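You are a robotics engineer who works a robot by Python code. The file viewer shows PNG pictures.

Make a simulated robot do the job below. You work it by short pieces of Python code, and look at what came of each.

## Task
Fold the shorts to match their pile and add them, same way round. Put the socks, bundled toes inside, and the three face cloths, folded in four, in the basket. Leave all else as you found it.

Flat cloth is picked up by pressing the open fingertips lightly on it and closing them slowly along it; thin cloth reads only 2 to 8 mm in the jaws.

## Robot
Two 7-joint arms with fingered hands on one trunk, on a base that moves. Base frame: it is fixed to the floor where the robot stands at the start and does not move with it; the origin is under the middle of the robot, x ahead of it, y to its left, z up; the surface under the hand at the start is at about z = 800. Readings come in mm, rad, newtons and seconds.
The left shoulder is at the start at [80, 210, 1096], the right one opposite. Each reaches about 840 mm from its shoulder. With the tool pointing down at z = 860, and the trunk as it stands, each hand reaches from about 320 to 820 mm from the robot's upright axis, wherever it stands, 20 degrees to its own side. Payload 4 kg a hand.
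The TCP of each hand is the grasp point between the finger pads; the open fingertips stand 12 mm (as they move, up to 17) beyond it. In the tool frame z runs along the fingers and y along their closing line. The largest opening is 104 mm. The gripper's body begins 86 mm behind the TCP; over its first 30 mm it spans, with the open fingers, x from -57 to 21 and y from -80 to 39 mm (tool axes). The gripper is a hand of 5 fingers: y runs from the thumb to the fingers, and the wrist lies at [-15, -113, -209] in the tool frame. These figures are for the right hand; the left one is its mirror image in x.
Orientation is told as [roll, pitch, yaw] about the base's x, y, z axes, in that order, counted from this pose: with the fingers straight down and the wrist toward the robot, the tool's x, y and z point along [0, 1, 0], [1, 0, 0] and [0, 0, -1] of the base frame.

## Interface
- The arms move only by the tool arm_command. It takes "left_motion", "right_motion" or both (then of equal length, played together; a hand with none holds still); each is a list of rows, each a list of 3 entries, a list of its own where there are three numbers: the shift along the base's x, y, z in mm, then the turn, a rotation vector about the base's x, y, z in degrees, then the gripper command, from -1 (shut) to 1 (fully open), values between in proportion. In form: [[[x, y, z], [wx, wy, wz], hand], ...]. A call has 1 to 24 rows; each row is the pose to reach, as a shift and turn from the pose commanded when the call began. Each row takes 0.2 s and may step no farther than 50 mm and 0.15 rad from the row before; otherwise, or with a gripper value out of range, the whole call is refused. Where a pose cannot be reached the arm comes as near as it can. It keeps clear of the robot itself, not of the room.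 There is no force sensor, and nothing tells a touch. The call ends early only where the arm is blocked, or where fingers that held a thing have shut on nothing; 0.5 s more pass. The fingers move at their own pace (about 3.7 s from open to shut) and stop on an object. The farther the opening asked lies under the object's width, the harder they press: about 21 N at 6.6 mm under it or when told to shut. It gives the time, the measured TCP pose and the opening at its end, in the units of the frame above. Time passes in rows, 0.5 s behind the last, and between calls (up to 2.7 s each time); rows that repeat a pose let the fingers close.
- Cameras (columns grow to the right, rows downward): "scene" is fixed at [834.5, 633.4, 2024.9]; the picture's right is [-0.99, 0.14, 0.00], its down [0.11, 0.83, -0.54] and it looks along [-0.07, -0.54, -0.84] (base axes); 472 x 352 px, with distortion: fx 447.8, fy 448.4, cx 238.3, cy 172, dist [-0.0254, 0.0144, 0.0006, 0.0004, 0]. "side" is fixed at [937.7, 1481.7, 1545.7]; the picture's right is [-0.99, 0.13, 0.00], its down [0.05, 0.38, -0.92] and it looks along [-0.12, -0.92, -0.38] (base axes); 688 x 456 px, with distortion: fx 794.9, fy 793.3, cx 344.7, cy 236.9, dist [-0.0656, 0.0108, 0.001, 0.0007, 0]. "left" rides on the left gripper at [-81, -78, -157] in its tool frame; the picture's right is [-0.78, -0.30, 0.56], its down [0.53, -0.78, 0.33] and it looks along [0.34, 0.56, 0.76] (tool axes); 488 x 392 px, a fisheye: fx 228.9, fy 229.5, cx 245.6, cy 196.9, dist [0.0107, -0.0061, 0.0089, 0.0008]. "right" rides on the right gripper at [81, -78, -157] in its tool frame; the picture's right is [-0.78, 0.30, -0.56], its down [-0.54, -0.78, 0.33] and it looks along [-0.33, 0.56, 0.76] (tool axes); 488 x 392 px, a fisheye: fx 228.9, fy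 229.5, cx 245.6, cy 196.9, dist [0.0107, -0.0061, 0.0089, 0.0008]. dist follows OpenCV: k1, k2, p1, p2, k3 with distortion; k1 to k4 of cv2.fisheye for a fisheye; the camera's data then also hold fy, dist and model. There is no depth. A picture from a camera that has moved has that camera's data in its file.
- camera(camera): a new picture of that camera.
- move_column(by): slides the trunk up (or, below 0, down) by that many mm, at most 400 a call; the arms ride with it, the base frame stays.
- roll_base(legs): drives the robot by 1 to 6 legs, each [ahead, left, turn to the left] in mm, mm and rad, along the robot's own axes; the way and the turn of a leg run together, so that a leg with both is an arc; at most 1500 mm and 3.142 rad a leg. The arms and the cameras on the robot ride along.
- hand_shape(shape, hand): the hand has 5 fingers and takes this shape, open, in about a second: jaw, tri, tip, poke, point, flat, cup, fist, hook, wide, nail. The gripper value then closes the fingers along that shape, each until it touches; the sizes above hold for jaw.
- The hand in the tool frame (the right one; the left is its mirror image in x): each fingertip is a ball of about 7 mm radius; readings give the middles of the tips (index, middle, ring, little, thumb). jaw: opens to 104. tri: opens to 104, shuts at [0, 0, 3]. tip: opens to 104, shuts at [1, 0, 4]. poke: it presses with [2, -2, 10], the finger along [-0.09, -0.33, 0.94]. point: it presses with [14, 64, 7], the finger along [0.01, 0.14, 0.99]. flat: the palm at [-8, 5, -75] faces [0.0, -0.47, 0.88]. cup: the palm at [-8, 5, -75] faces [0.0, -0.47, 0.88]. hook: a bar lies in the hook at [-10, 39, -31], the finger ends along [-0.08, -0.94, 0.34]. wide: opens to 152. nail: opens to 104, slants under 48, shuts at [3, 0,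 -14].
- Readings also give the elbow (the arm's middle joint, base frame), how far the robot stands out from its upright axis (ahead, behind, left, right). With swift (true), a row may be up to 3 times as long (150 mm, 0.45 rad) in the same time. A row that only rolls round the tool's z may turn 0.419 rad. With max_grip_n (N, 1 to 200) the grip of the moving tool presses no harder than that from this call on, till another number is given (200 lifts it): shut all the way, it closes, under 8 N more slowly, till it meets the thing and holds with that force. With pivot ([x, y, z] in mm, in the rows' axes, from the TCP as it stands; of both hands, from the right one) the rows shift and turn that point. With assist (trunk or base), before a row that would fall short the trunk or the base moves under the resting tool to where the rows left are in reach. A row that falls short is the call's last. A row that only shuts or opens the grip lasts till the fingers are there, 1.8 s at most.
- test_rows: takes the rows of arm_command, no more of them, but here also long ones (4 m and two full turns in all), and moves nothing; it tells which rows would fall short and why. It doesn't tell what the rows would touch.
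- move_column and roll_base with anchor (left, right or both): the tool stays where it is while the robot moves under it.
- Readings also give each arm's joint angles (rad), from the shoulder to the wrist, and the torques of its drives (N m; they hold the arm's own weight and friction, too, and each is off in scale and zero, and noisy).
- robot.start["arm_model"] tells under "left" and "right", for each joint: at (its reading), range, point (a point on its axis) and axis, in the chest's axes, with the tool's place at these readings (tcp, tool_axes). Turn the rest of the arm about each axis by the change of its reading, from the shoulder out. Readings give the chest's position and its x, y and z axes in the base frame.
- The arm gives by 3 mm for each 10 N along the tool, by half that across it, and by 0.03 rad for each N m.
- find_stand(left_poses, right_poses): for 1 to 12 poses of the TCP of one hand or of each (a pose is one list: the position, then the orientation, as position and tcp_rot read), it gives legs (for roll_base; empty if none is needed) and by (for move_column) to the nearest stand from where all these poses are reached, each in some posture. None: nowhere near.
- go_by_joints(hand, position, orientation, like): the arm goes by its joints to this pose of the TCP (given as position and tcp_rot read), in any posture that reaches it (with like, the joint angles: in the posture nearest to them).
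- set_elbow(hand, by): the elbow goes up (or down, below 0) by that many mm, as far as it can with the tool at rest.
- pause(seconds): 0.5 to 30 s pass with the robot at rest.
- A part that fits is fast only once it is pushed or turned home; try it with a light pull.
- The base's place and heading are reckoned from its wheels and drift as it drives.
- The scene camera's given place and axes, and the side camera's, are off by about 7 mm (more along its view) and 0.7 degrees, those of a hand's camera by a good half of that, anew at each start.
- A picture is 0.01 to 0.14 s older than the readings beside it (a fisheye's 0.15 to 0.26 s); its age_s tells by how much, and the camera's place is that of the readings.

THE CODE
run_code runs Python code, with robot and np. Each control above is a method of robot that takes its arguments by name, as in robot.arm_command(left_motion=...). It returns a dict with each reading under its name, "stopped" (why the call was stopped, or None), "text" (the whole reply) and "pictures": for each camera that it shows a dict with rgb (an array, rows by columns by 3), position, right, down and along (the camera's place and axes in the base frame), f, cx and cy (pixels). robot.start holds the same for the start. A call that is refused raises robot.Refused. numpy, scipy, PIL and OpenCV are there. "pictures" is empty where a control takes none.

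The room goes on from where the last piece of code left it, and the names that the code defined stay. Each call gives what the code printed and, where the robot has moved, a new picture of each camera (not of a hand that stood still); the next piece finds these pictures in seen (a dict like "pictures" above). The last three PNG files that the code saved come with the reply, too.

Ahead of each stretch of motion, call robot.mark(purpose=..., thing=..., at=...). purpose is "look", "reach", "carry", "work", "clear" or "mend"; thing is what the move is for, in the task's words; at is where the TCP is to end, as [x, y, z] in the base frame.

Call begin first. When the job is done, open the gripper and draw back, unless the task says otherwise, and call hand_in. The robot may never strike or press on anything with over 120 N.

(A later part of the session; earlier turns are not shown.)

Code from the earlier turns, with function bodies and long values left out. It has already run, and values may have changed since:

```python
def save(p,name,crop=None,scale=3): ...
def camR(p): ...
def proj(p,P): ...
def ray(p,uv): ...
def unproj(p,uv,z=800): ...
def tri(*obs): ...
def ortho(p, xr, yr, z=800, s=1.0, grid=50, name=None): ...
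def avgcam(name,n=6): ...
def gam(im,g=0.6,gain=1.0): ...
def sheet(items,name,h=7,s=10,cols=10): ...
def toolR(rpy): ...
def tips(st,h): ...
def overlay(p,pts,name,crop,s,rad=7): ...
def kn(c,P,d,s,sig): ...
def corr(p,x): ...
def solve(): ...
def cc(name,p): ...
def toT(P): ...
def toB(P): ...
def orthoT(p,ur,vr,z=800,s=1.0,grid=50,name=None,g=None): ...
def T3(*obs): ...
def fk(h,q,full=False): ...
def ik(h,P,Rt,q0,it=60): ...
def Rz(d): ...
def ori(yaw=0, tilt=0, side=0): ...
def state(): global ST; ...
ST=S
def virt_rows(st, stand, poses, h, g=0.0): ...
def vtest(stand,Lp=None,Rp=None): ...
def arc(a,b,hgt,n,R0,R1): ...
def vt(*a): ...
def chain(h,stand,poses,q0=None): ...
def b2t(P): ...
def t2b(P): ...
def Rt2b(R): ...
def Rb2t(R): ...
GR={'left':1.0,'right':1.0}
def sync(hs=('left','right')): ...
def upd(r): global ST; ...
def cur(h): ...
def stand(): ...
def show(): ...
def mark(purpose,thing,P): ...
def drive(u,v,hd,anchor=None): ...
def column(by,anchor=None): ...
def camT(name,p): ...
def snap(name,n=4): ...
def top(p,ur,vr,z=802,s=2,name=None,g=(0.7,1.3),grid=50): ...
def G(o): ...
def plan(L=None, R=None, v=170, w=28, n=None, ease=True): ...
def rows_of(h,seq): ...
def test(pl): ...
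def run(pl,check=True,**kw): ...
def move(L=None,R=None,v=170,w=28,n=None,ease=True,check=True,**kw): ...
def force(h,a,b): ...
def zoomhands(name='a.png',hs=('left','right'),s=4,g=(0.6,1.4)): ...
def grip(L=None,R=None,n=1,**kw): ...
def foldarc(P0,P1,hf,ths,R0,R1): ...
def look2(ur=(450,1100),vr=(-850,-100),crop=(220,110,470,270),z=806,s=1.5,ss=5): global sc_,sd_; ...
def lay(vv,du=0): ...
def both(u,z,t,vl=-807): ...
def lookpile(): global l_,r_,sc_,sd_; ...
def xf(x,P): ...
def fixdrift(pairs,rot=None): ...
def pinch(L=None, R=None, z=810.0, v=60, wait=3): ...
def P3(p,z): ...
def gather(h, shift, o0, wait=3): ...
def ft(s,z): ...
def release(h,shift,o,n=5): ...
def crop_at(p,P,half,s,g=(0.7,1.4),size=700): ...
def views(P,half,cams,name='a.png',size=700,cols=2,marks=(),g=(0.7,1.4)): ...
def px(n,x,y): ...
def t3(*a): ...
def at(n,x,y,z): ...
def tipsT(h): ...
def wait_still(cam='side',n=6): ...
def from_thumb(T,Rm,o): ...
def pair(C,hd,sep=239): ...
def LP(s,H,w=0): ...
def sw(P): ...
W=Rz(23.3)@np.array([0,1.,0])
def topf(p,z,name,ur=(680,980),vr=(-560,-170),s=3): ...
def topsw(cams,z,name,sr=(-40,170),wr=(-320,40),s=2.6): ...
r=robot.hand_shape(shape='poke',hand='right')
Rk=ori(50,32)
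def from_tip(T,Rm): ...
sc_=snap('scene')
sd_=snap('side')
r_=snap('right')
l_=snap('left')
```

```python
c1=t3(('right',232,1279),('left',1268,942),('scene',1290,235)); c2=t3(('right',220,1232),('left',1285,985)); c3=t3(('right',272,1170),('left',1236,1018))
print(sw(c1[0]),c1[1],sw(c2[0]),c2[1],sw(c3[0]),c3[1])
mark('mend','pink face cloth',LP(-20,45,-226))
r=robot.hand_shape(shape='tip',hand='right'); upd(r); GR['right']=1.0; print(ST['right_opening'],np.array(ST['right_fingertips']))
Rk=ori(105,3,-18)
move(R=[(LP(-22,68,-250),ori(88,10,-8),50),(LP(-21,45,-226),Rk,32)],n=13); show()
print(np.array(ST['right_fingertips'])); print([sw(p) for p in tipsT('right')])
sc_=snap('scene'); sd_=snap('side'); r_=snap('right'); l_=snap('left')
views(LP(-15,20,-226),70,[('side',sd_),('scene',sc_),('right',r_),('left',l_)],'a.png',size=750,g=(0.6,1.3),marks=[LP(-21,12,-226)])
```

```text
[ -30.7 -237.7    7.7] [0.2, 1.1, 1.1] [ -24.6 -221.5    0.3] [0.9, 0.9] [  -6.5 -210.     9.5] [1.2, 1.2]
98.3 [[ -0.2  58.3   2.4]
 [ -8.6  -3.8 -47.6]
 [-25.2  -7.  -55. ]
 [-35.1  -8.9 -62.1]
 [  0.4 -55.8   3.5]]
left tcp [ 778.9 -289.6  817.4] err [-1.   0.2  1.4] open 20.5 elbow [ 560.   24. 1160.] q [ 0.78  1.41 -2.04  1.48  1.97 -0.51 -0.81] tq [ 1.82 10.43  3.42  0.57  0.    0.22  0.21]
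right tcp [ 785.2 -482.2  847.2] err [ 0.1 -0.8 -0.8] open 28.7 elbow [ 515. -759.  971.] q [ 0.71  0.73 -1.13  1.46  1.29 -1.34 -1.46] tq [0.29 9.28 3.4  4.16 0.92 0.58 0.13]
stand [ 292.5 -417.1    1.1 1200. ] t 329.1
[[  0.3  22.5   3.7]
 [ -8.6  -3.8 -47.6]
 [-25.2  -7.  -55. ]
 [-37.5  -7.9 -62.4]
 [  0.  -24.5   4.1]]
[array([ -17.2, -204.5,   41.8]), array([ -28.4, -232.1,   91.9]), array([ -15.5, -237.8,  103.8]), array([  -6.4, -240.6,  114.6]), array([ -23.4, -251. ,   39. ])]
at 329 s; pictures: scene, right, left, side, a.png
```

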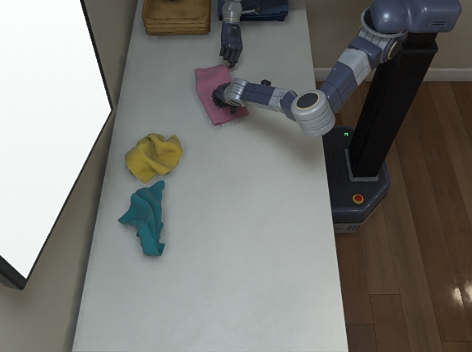

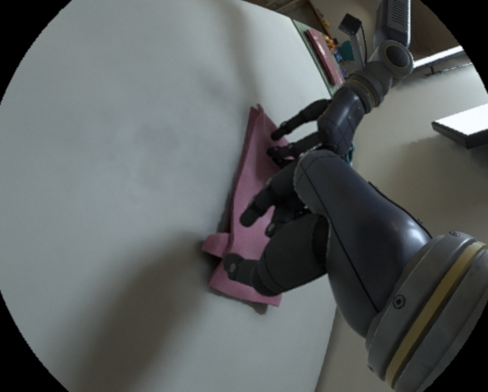

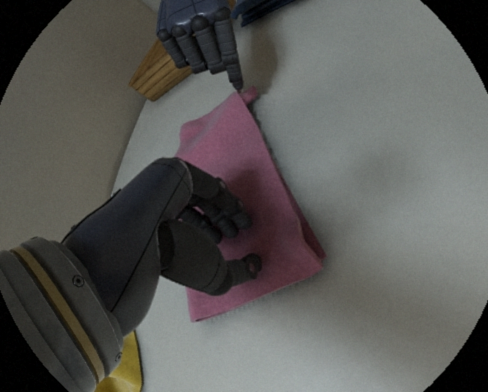

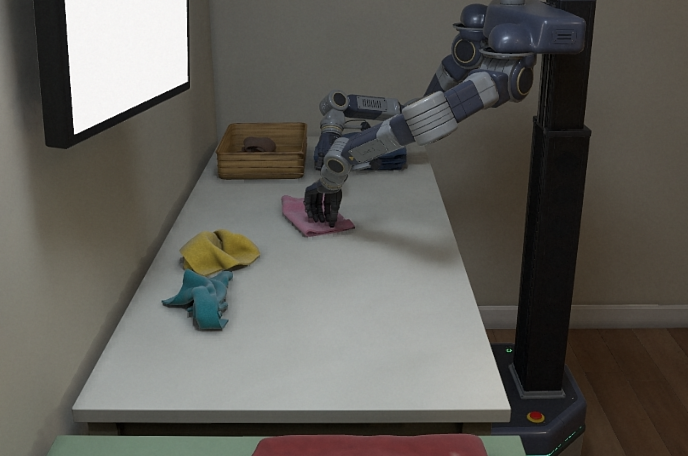

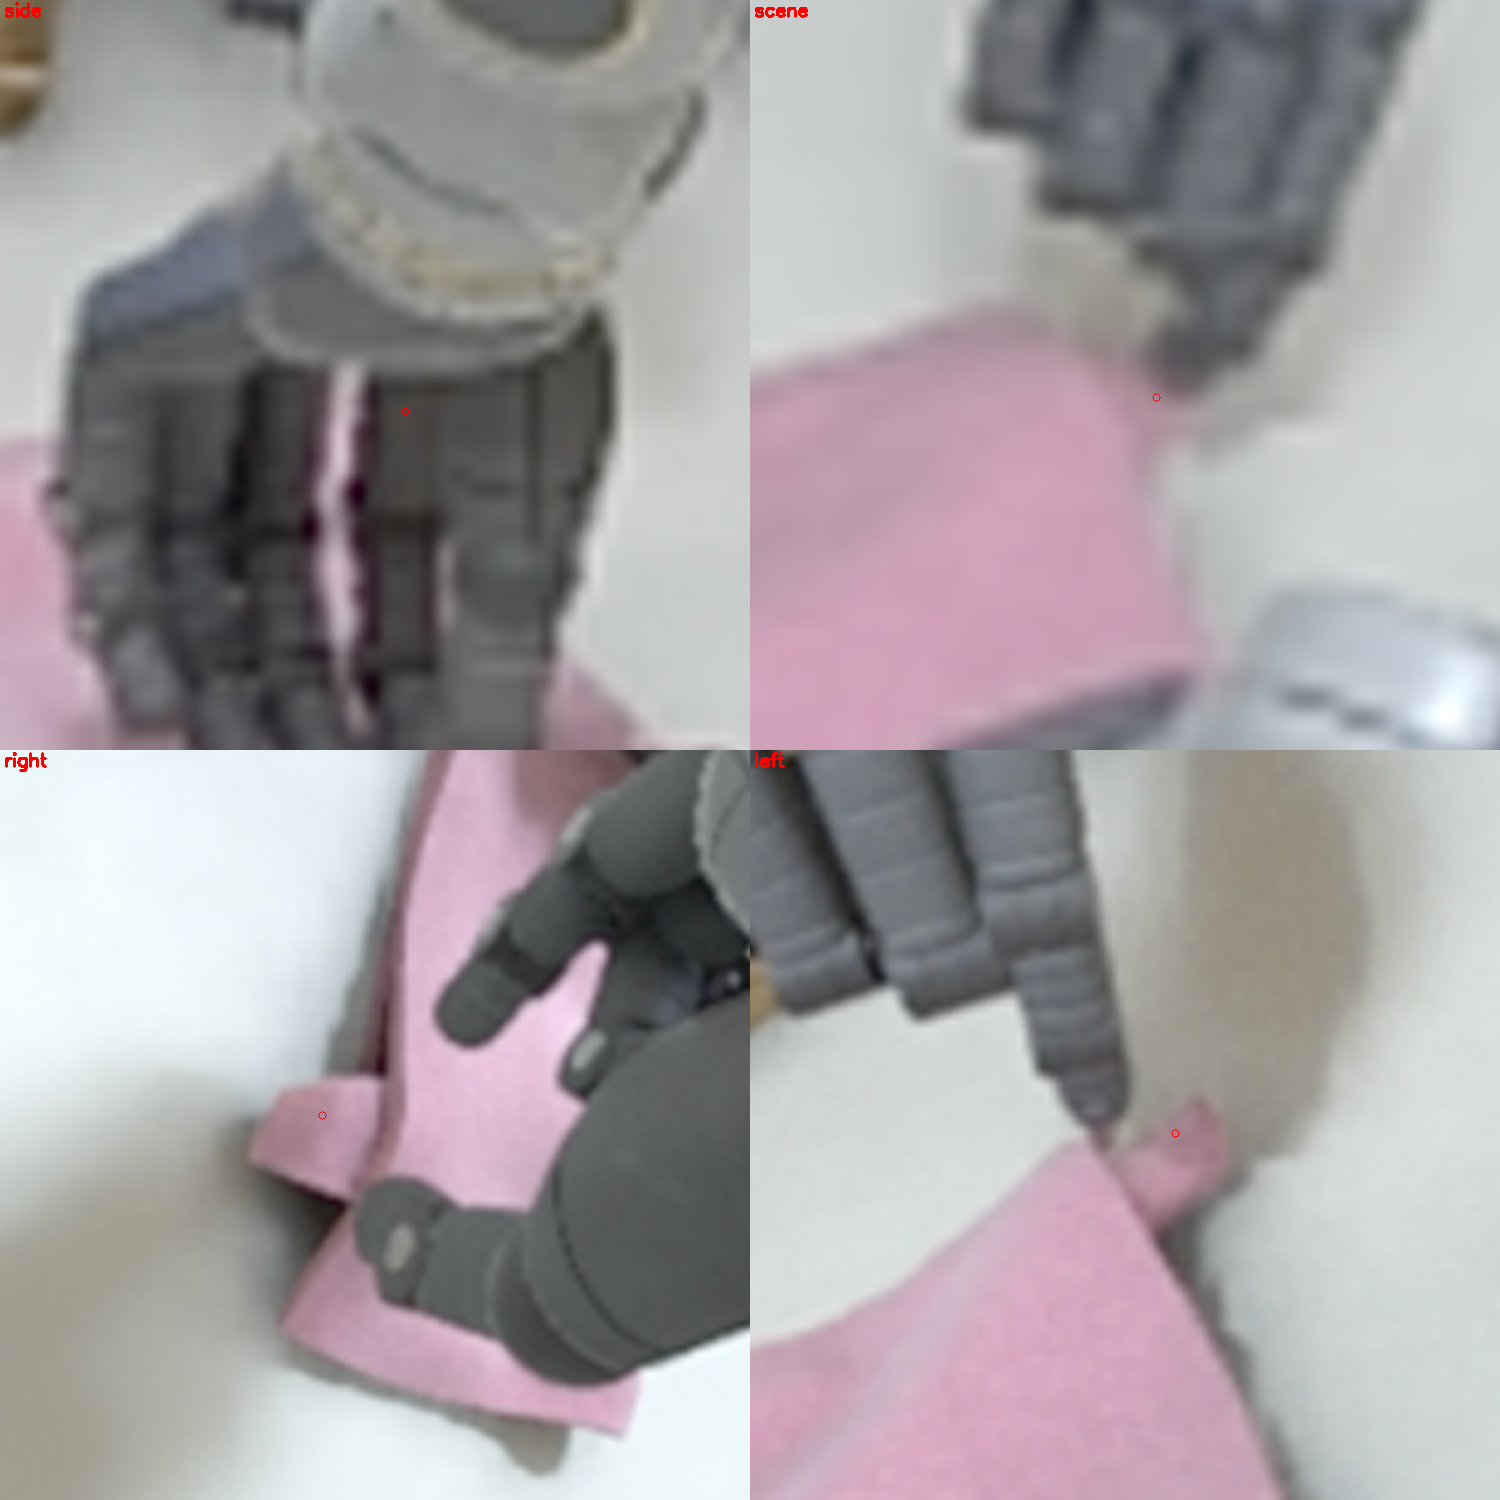

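```python
Rk=ori(105,1,-18)
pl=plan(R=[(LP(-21,11,-226),Rk,32)],v=70)
P,Rm,g=pl['right'][-1]; pl['right']+=[(P,Rm,-1.0)]*8
run(pl); print(ST['right_opening'])
mark('mend','pink face cloth',LP(-12,16,-274))
move(R=[(LP(-20,17,-245),Rk),(LP(-13,16,-274),Rk)],v=55); show()
sc_=snap('scene'); sd_=snap('side'); r_=snap('right'); l_=snap('left')
views(LP(30,10,-215),110,[('side',sd_),('scene',sc_),('right',r_),('left',l_)],'a.png',size=750,g=(0.6,1.3))
topsw([('scene',sc_),('right',r_)],805,'b.png')
```

```text
0.0
left tcp [ 779.2 -289.8  817.3] err [-0.8  0.   1.3] open 22.1 elbow [ 560.   23. 1160.] q [ 0.78  1.41 -2.04  1.48  1.97 -0.51 -0.81] tq [ 2.07 10.25  3.13  0.56 -0.05  0.1   0.22]
right tcp [ 811.4 -521.8  817.9] err [-0.1  0.5 -1.1] open 0.0 elbow [ 518. -765.  977.] q [ 0.72  0.76 -1.12  1.3   1.33 -1.33 -1.63] tq [ 1.88 10.82  3.59  4.42  0.35  0.44  0.1 ]
stand [ 292.5 -417.1    1.1 1200.4] t 335.1
at 335 s; pictures: scene, right, side, a.png, b.png
```

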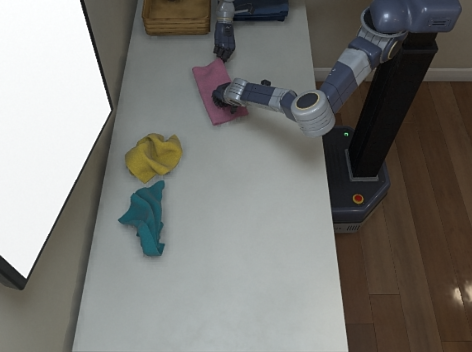

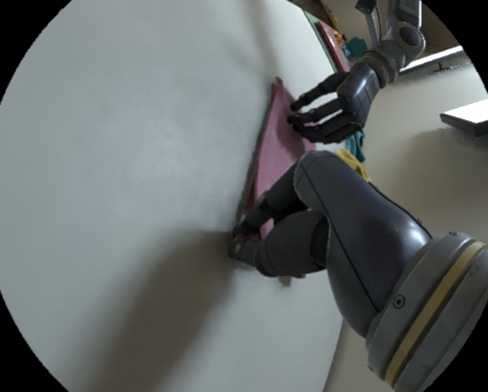

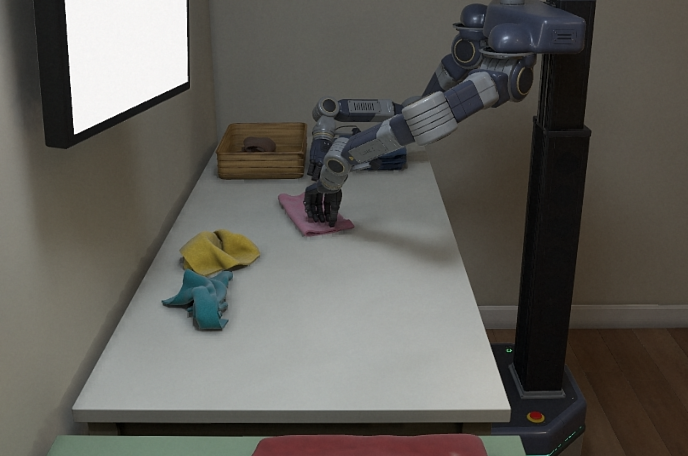

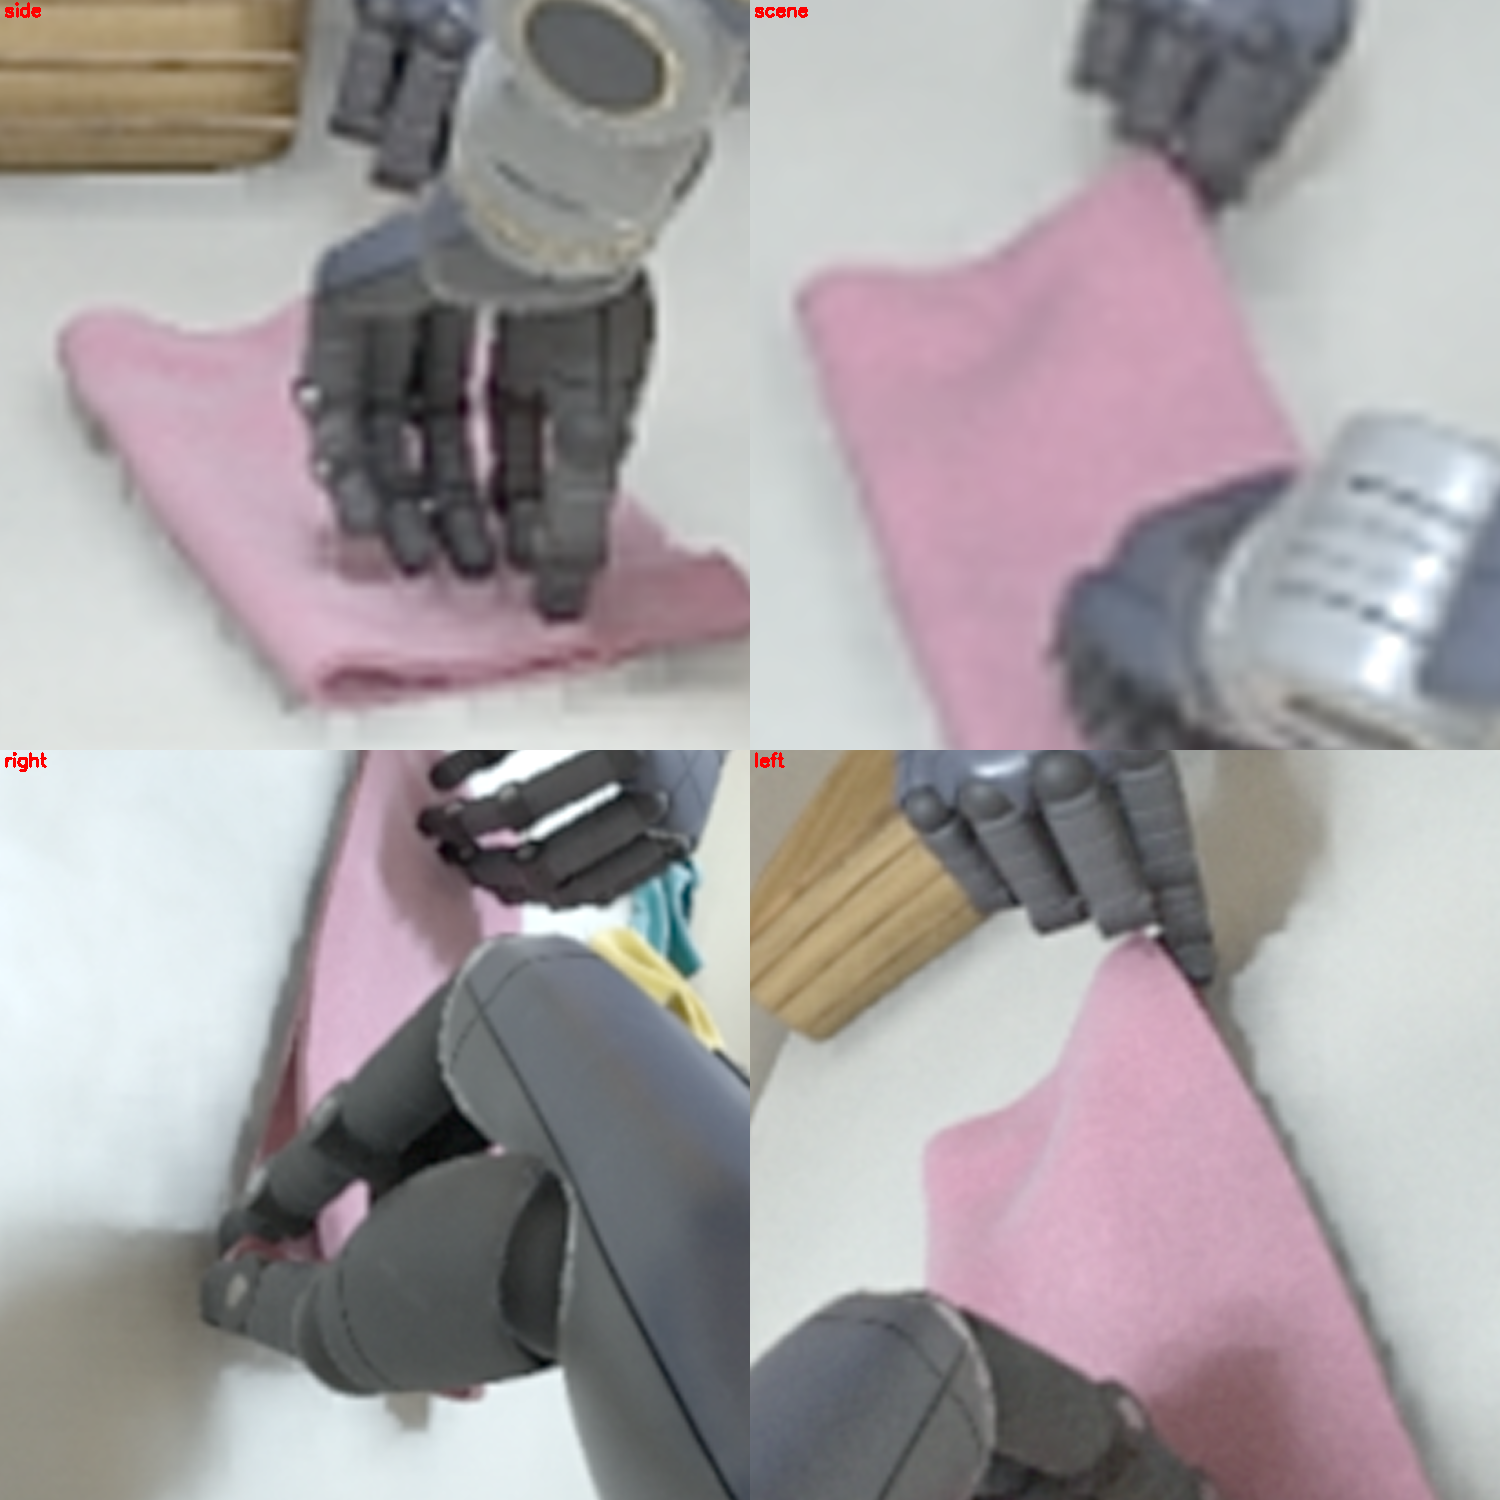

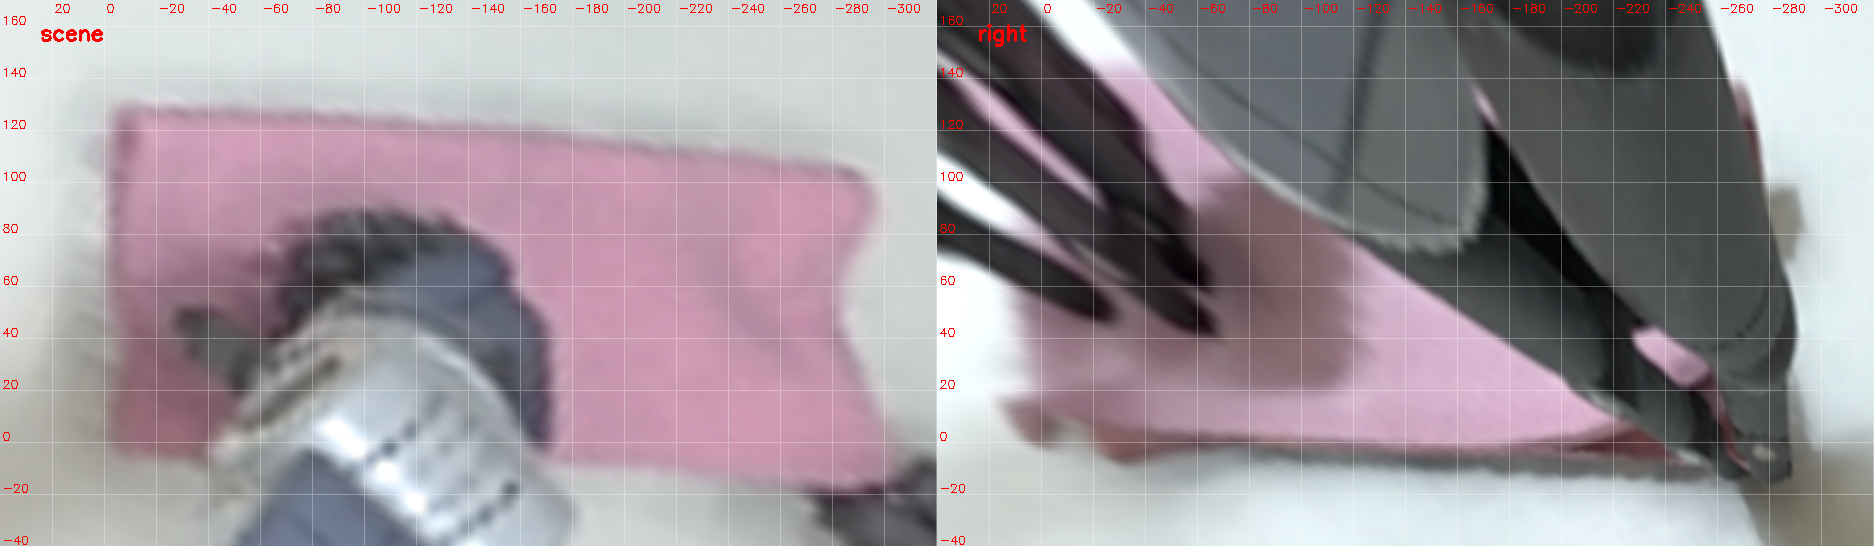

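```python
mark('clear','pink face cloth',LP(55,60,-150))
P,Rm=cur('right'); PL,RL=cur('left')
run({'right':[(P+W*2.*i+[0,0,-0.5*i],Rm,G(22)) for i in range(1,5)]},check=False)
move(R=[(LP(-20,45,-266),Rk,30),(LP(15,75,-215),ori(109,2,-8),45),(LP(55,62,-150),ori(110,2,0),56)],L=[(PL+[0,0,35],RL,22),(LP(60,80,10),ori(-60,8),26),(LP(75,100,60),ori(-50,12),32)],v=130); show()
sc_=snap('scene'); sd_=snap('side'); r_=snap('right'); l_=snap('left')
views(LP(50,10,-150),170,[('side',sd_),('scene',sc_),('right',r_),('left',l_)],'a.png',size=800,g=(0.6,1.3))
topsw([('scene',sc_),('right',r_),('left',l_),('side',sd_)],805,'b.png')
```

```text
left tcp [ 759.7 -180.4  902.9] err [-0.4  0.3 -0.1] open 27.7 elbow [ 423.   91. 1182.] q [ 1.29  1.49 -1.93  1.74  2.07 -0.51 -0.87] tq [ 1.19 10.5   5.12  1.43  0.34  0.64  0.33]
right tcp [ 825.3 -381.7  864. ] err [ 0.5 -0.2 -1. ] open 55.4 elbow [ 634. -666. 1052.] q [ 0.12  1.09 -1.02  0.82  1.52 -1.44 -1.39] tq [ 0.73 13.46  3.14  3.79  0.91  0.18  0.06]
stand [ 292.5 -417.1    1.1 1200.8] t 339.4
at 339 s; pictures: scene, right, left, side, a.png, b.png
```

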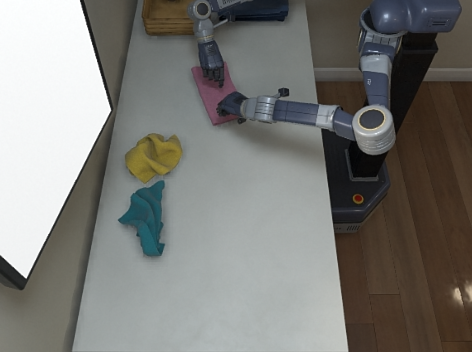

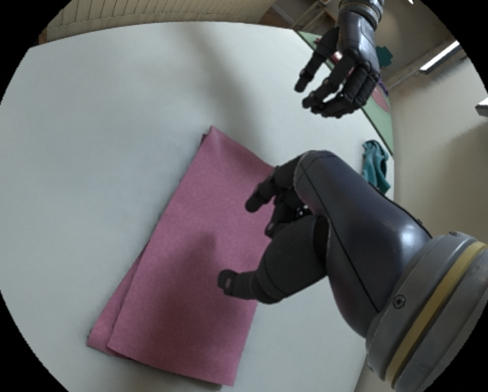

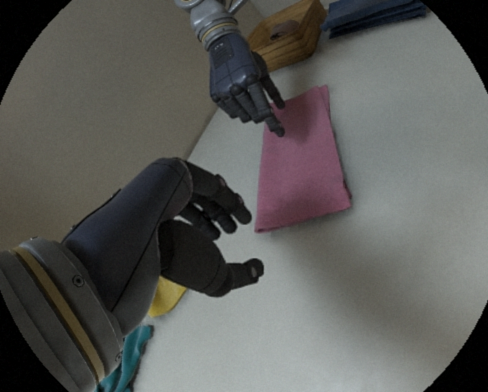

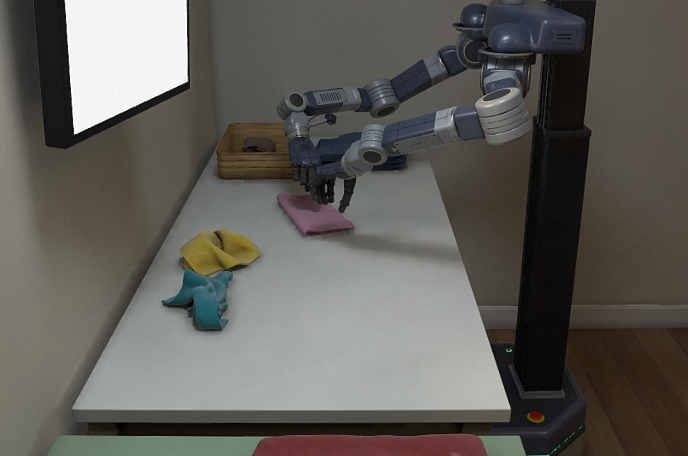

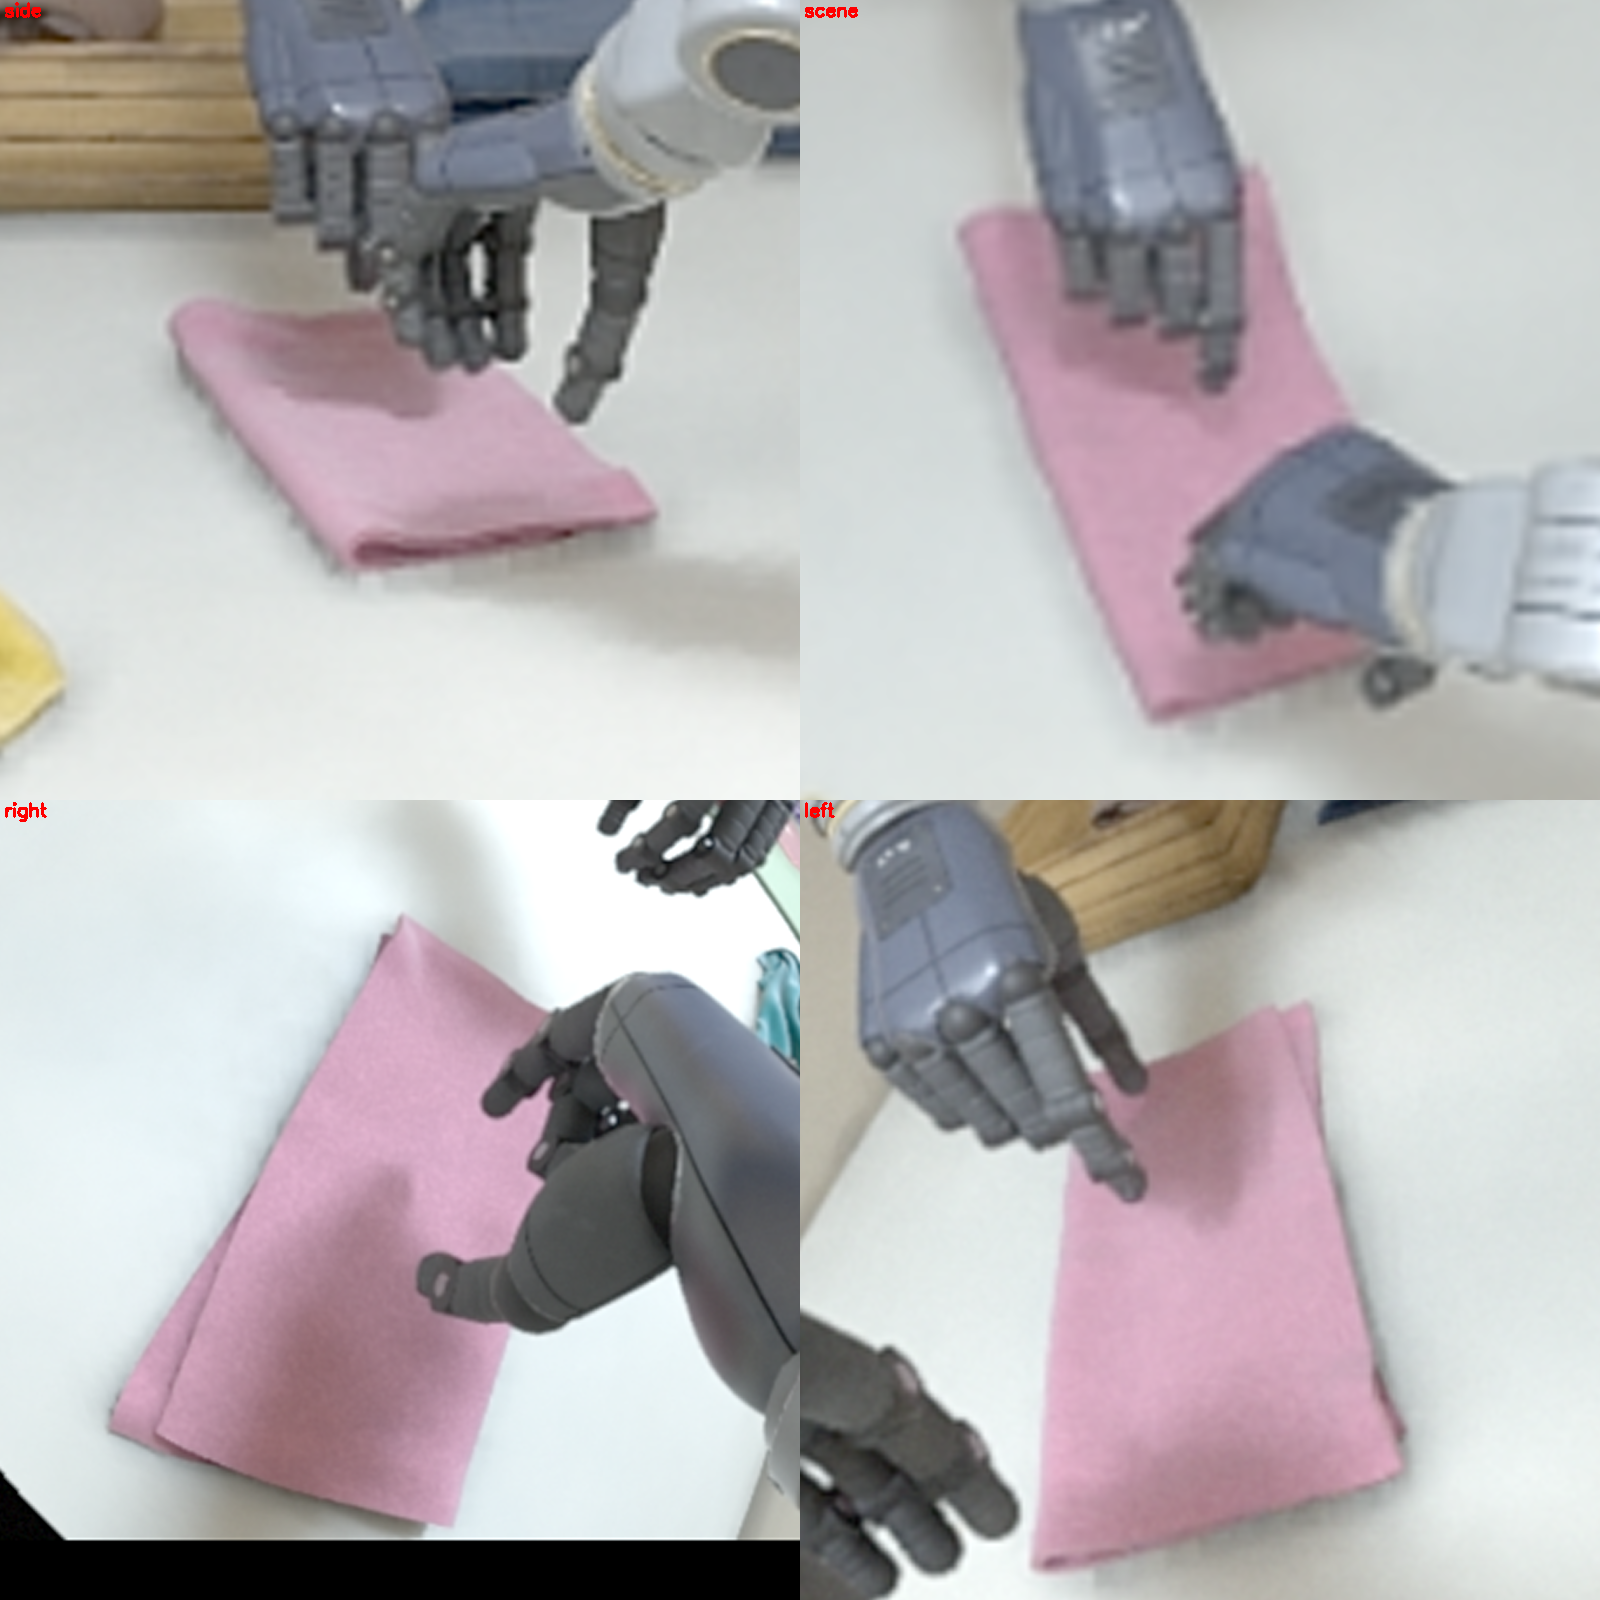

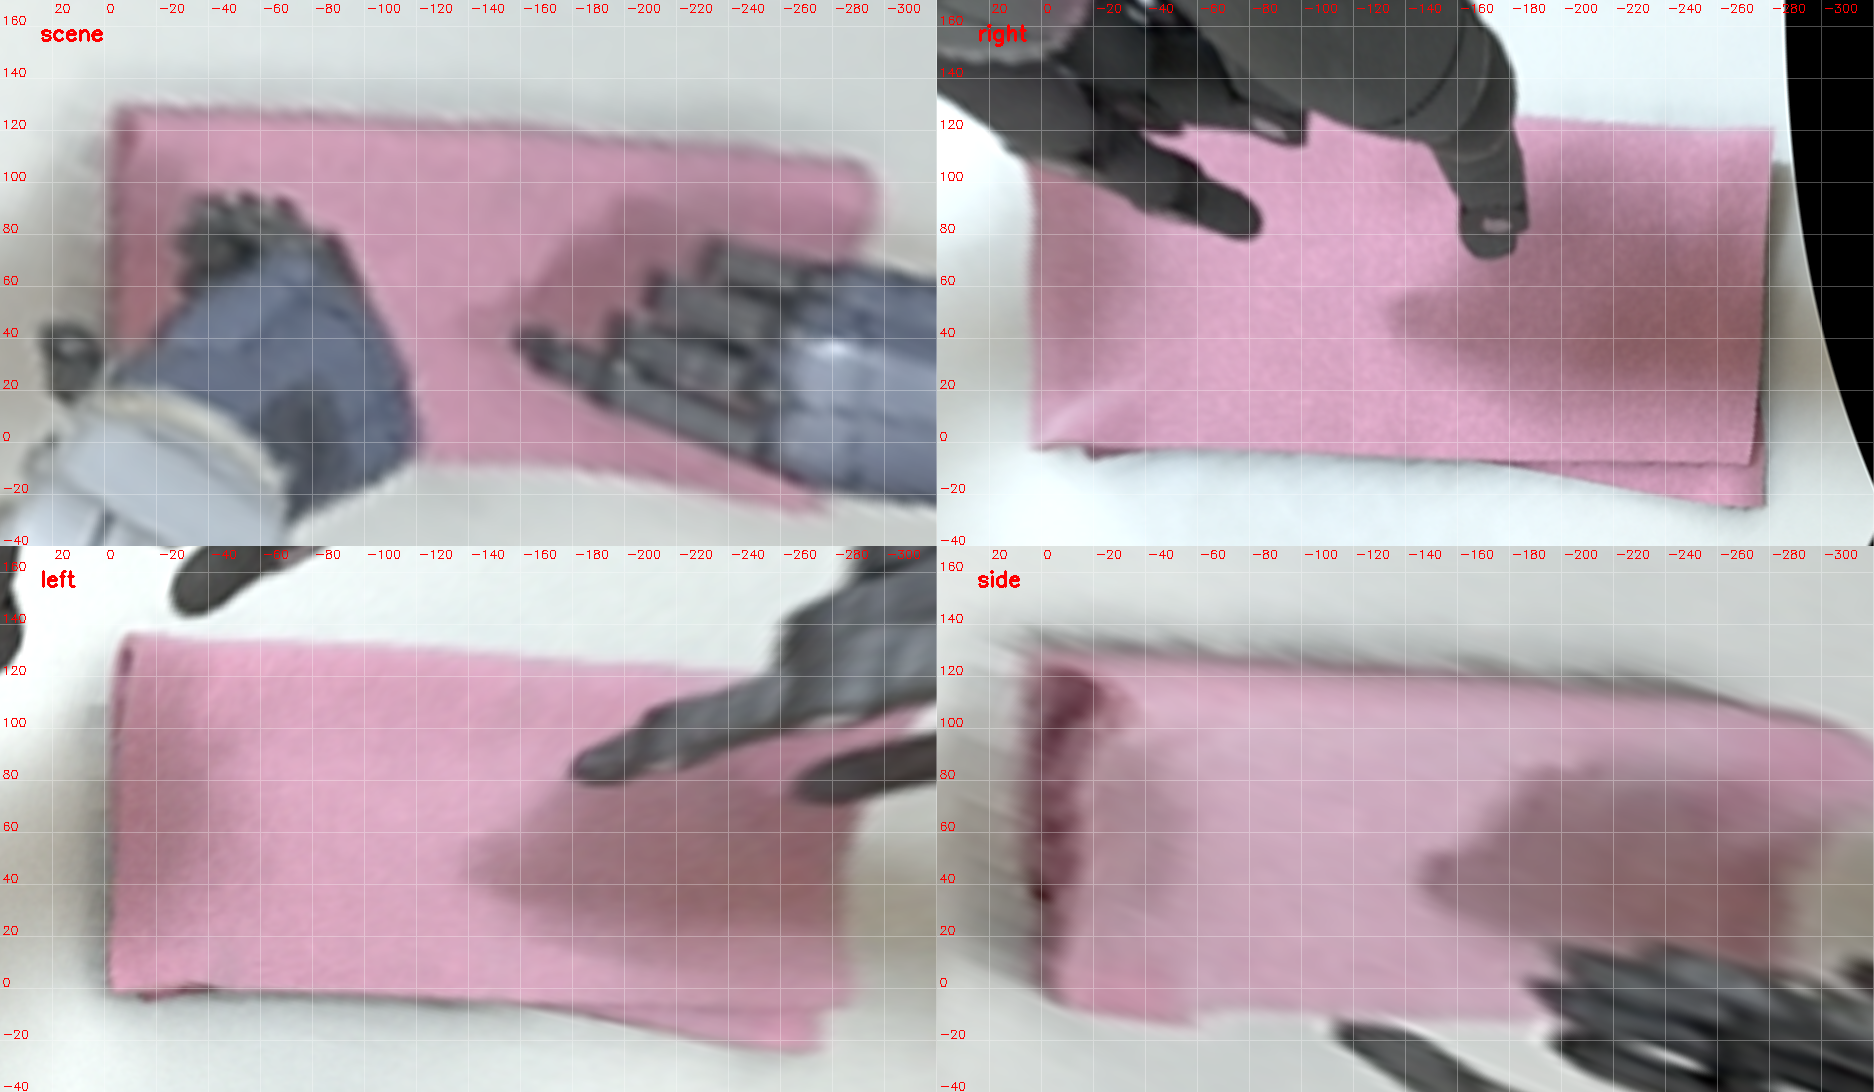

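```python
Pm=LP(53,0,-140.5); Pm[2]=814.5; Rm_=ori(111,1.5,0)
mark('reach','pink face cloth',Pm)
r=robot.hand_shape(shape='jaw',hand='right'); upd(r); GR['right']=G(48)
s0=dict(ST)
move(R=[(Pm+[0,0,16],Rm_,48),(Pm,Rm_,48)],n=9); show()
print(tips(ST,'right')[:,2]-7,[sw(p) for p in tipsT('right')],force('right',s0,ST))
```

```text
left tcp [ 759.1 -180.4  903.4] err [-1.   0.3  0.4] open 27.7 elbow [ 423.   91. 1182.] q [ 1.29  1.49 -1.93  1.74  2.07 -0.51 -0.87] tq [0.99 9.68 5.15 0.65 0.36 0.58 0.26]
right tcp [ 820.1 -373.6  817. ] err [ 0.9 -0.   2.5] open 47.9 elbow [ 628. -650. 1039.] q [ 0.06  1.03 -1.02  0.71  1.5  -1.38 -1.48] tq [-0.05 11.55  1.48  2.76  0.26  0.52 -0.02]
stand [ 292.5 -417.1    1.1 1200.9] t 343.0
[807.01 806.69 811.08 822.37 806.26] [array([  49.2, -110. ,   11. ]), array([  65.8, -110.1,   10.7]), array([  82.6, -109.9,   15.1]), array([  96.4, -110. ,   26.4]), array([  52.6, -173.3,   10.3])] [-0.48 -1.43  6.43]
at 343 s; pictures: scene, right, side
```

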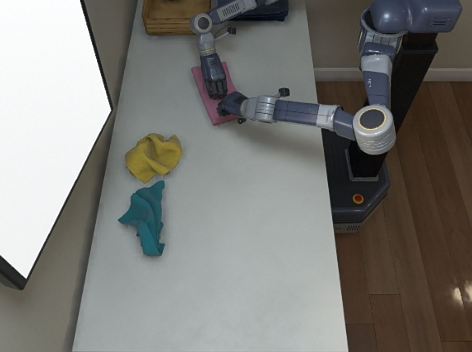

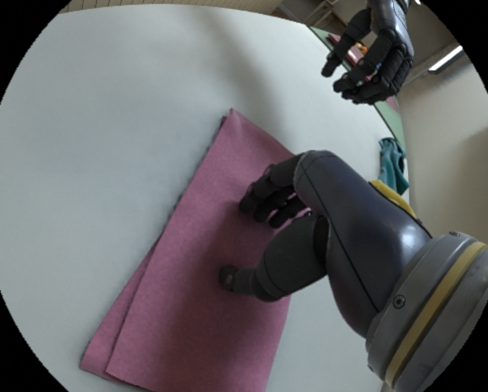

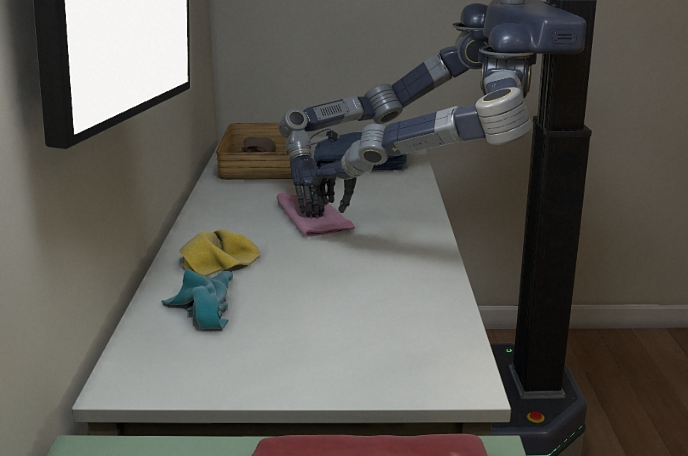

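```python
run({'right':gather('right',(0,0,0),48,wait=1)},check=False); print(ST['right_opening'],tips(ST,'right')[:,2]-7)
mark('work','pink face cloth',Pm+[0,0,55])
move(R=[(Pm+[0,0,55],Rm_)],v=70); show()
sc_=snap('scene'); sd_=snap('side'); r_=snap('right'); l_=snap('left')
views(LP(50,30,-140),130,[('side',sd_),('scene',sc_),('right',r_),('left',l_)],'a.png',size=800,g=(0.6,1.3))
```

```text
6.6 [806.49 806.19 810.16 822.23 808.74]
left tcp [ 759.8 -180.3  903. ] err [-0.4  0.4 -0. ] open 27.7 elbow [ 423.   91. 1182.] q [ 1.29  1.49 -1.93  1.74  2.07 -0.51 -0.86] tq [1.3  9.84 5.08 1.16 0.38 0.59 0.29]
right tcp [ 820.4 -374.1  869.3] err [ 1.1 -0.5 -0.2] open 2.3 elbow [ 636. -662. 1055.] q [ 0.11  1.1  -1.03  0.83  1.53 -1.45 -1.37] tq [ 0.24 14.57  3.31  3.26  1.04  0.27  0.11]
stand [ 292.5 -417.1    1.1 1199.4] t 347.8
at 348 s; pictures: scene, right, side, a.png
```

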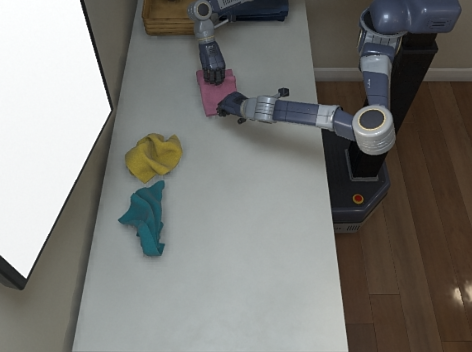

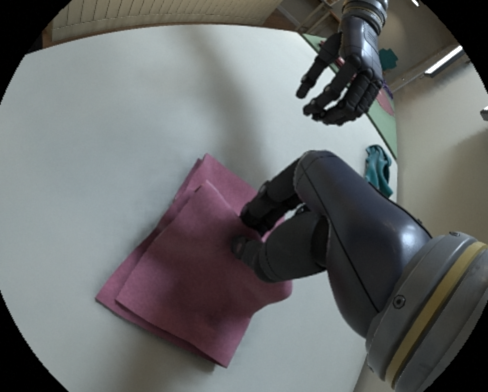

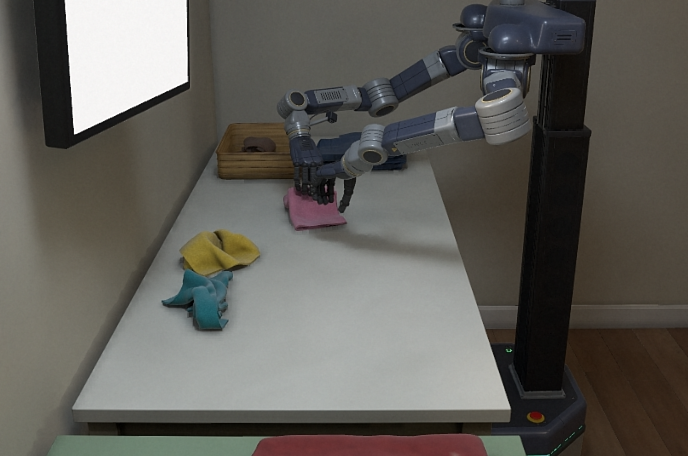

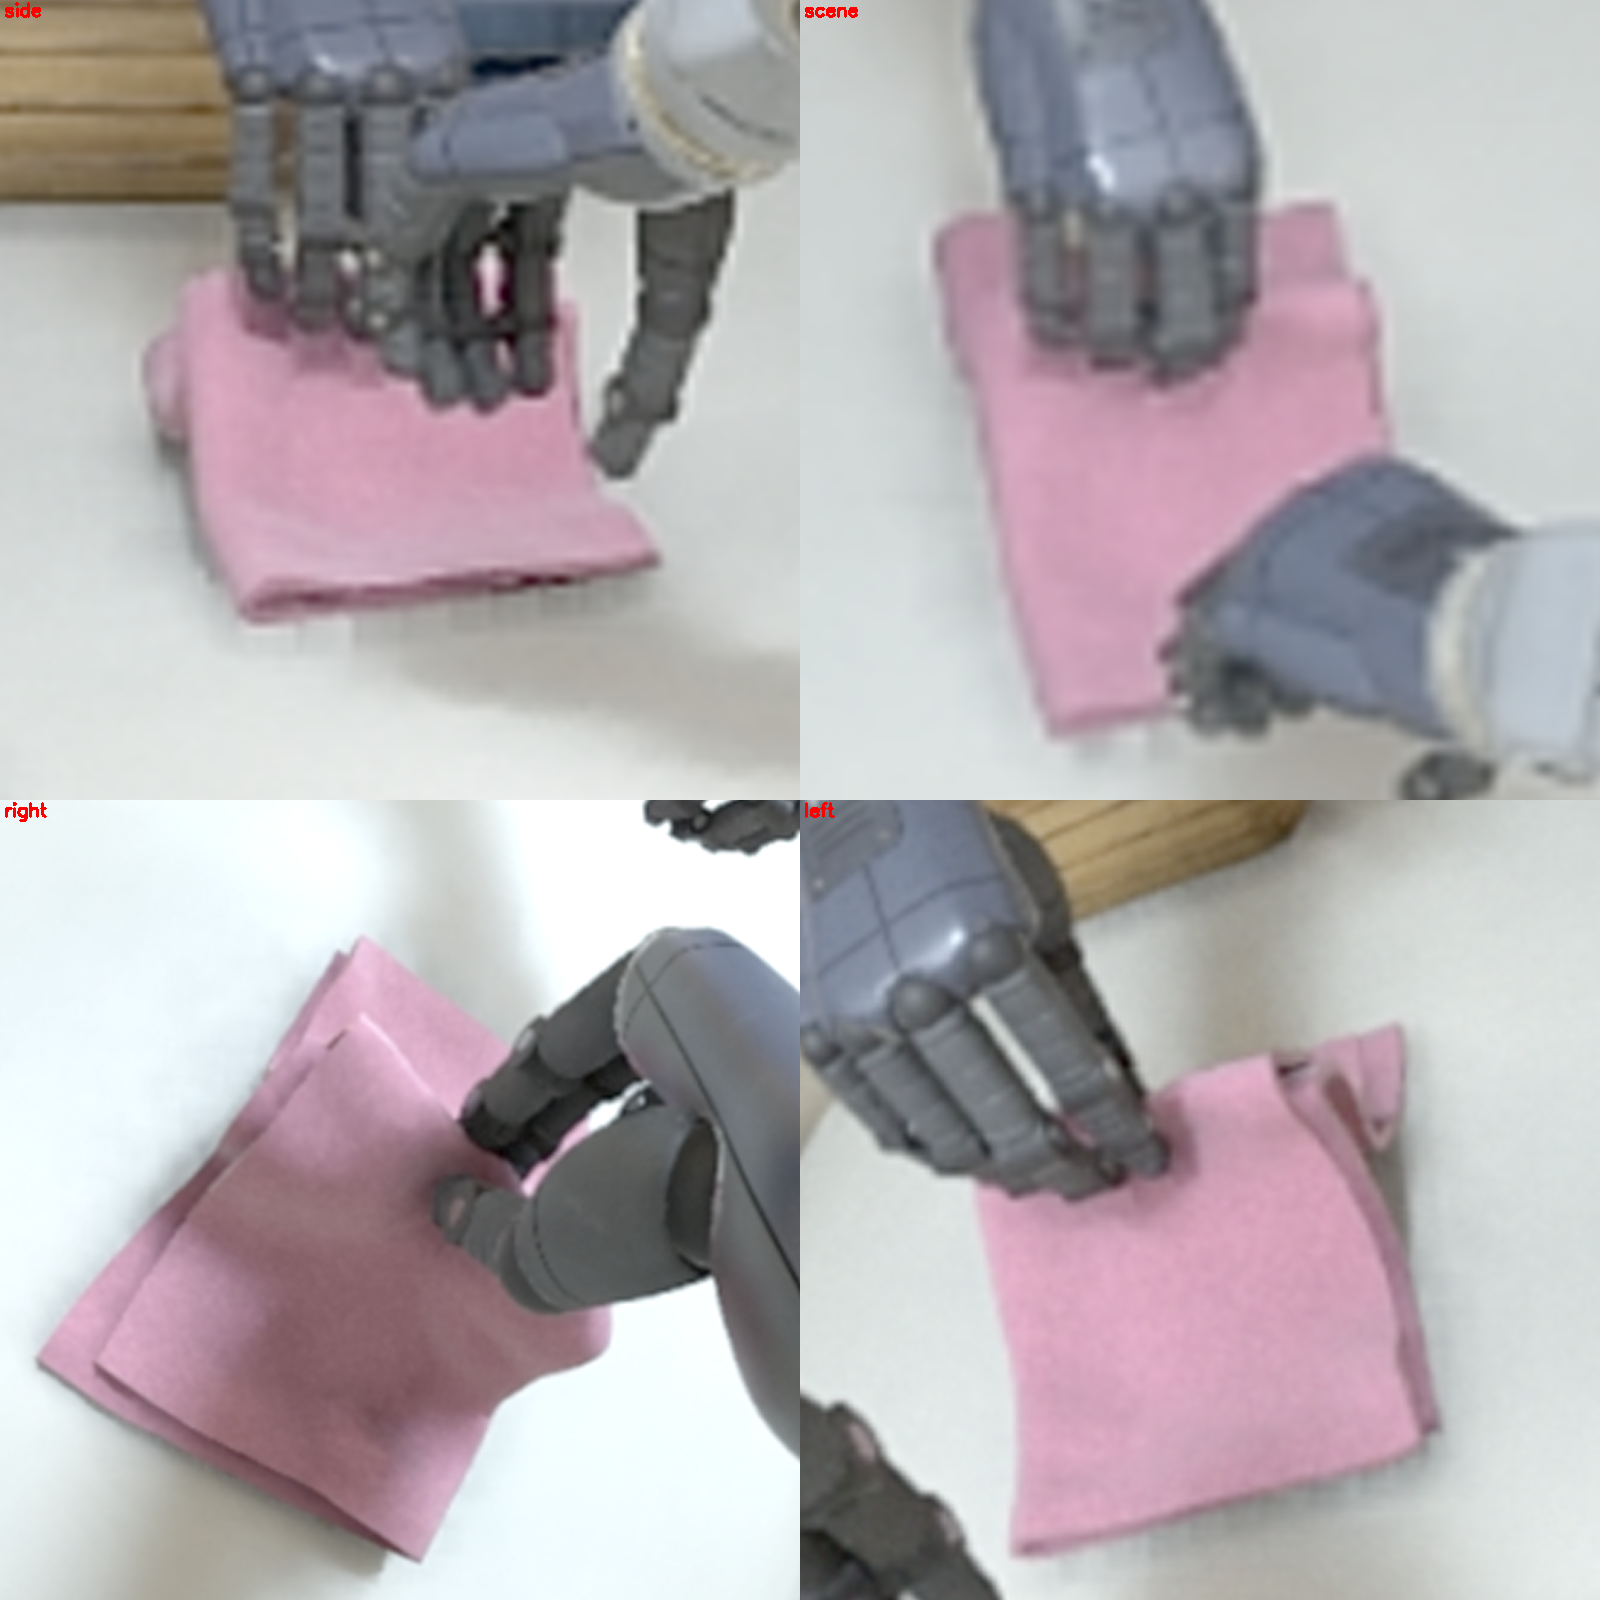

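```python
r_=snap('right',8); l_=snap('left',8)
views(LP(10,50,-140),60,[('right',r_),('left',l_)],'a.png',size=950,g=(0.55,1.4))
print([sw(p) for p in tipsT('right')],np.array(ST['right_fingertips']))
```

```text
[array([  49.8, -130. ,   61.3]), array([  64.9, -133.6,   61.9]), array([  81.4, -139.6,   64.9]), array([  96.8, -139.6,   78.3]), array([  53.2, -147.4,   64.9])] [[  4.5  11.1   5.3]
 [-10.7   8.1   4.6]
 [-27.5   2.9   1.3]
 [-42.8   3.9 -12.1]
 [  0.4  -6.1   1.2]]
at 348 s; pictures: a.png
```

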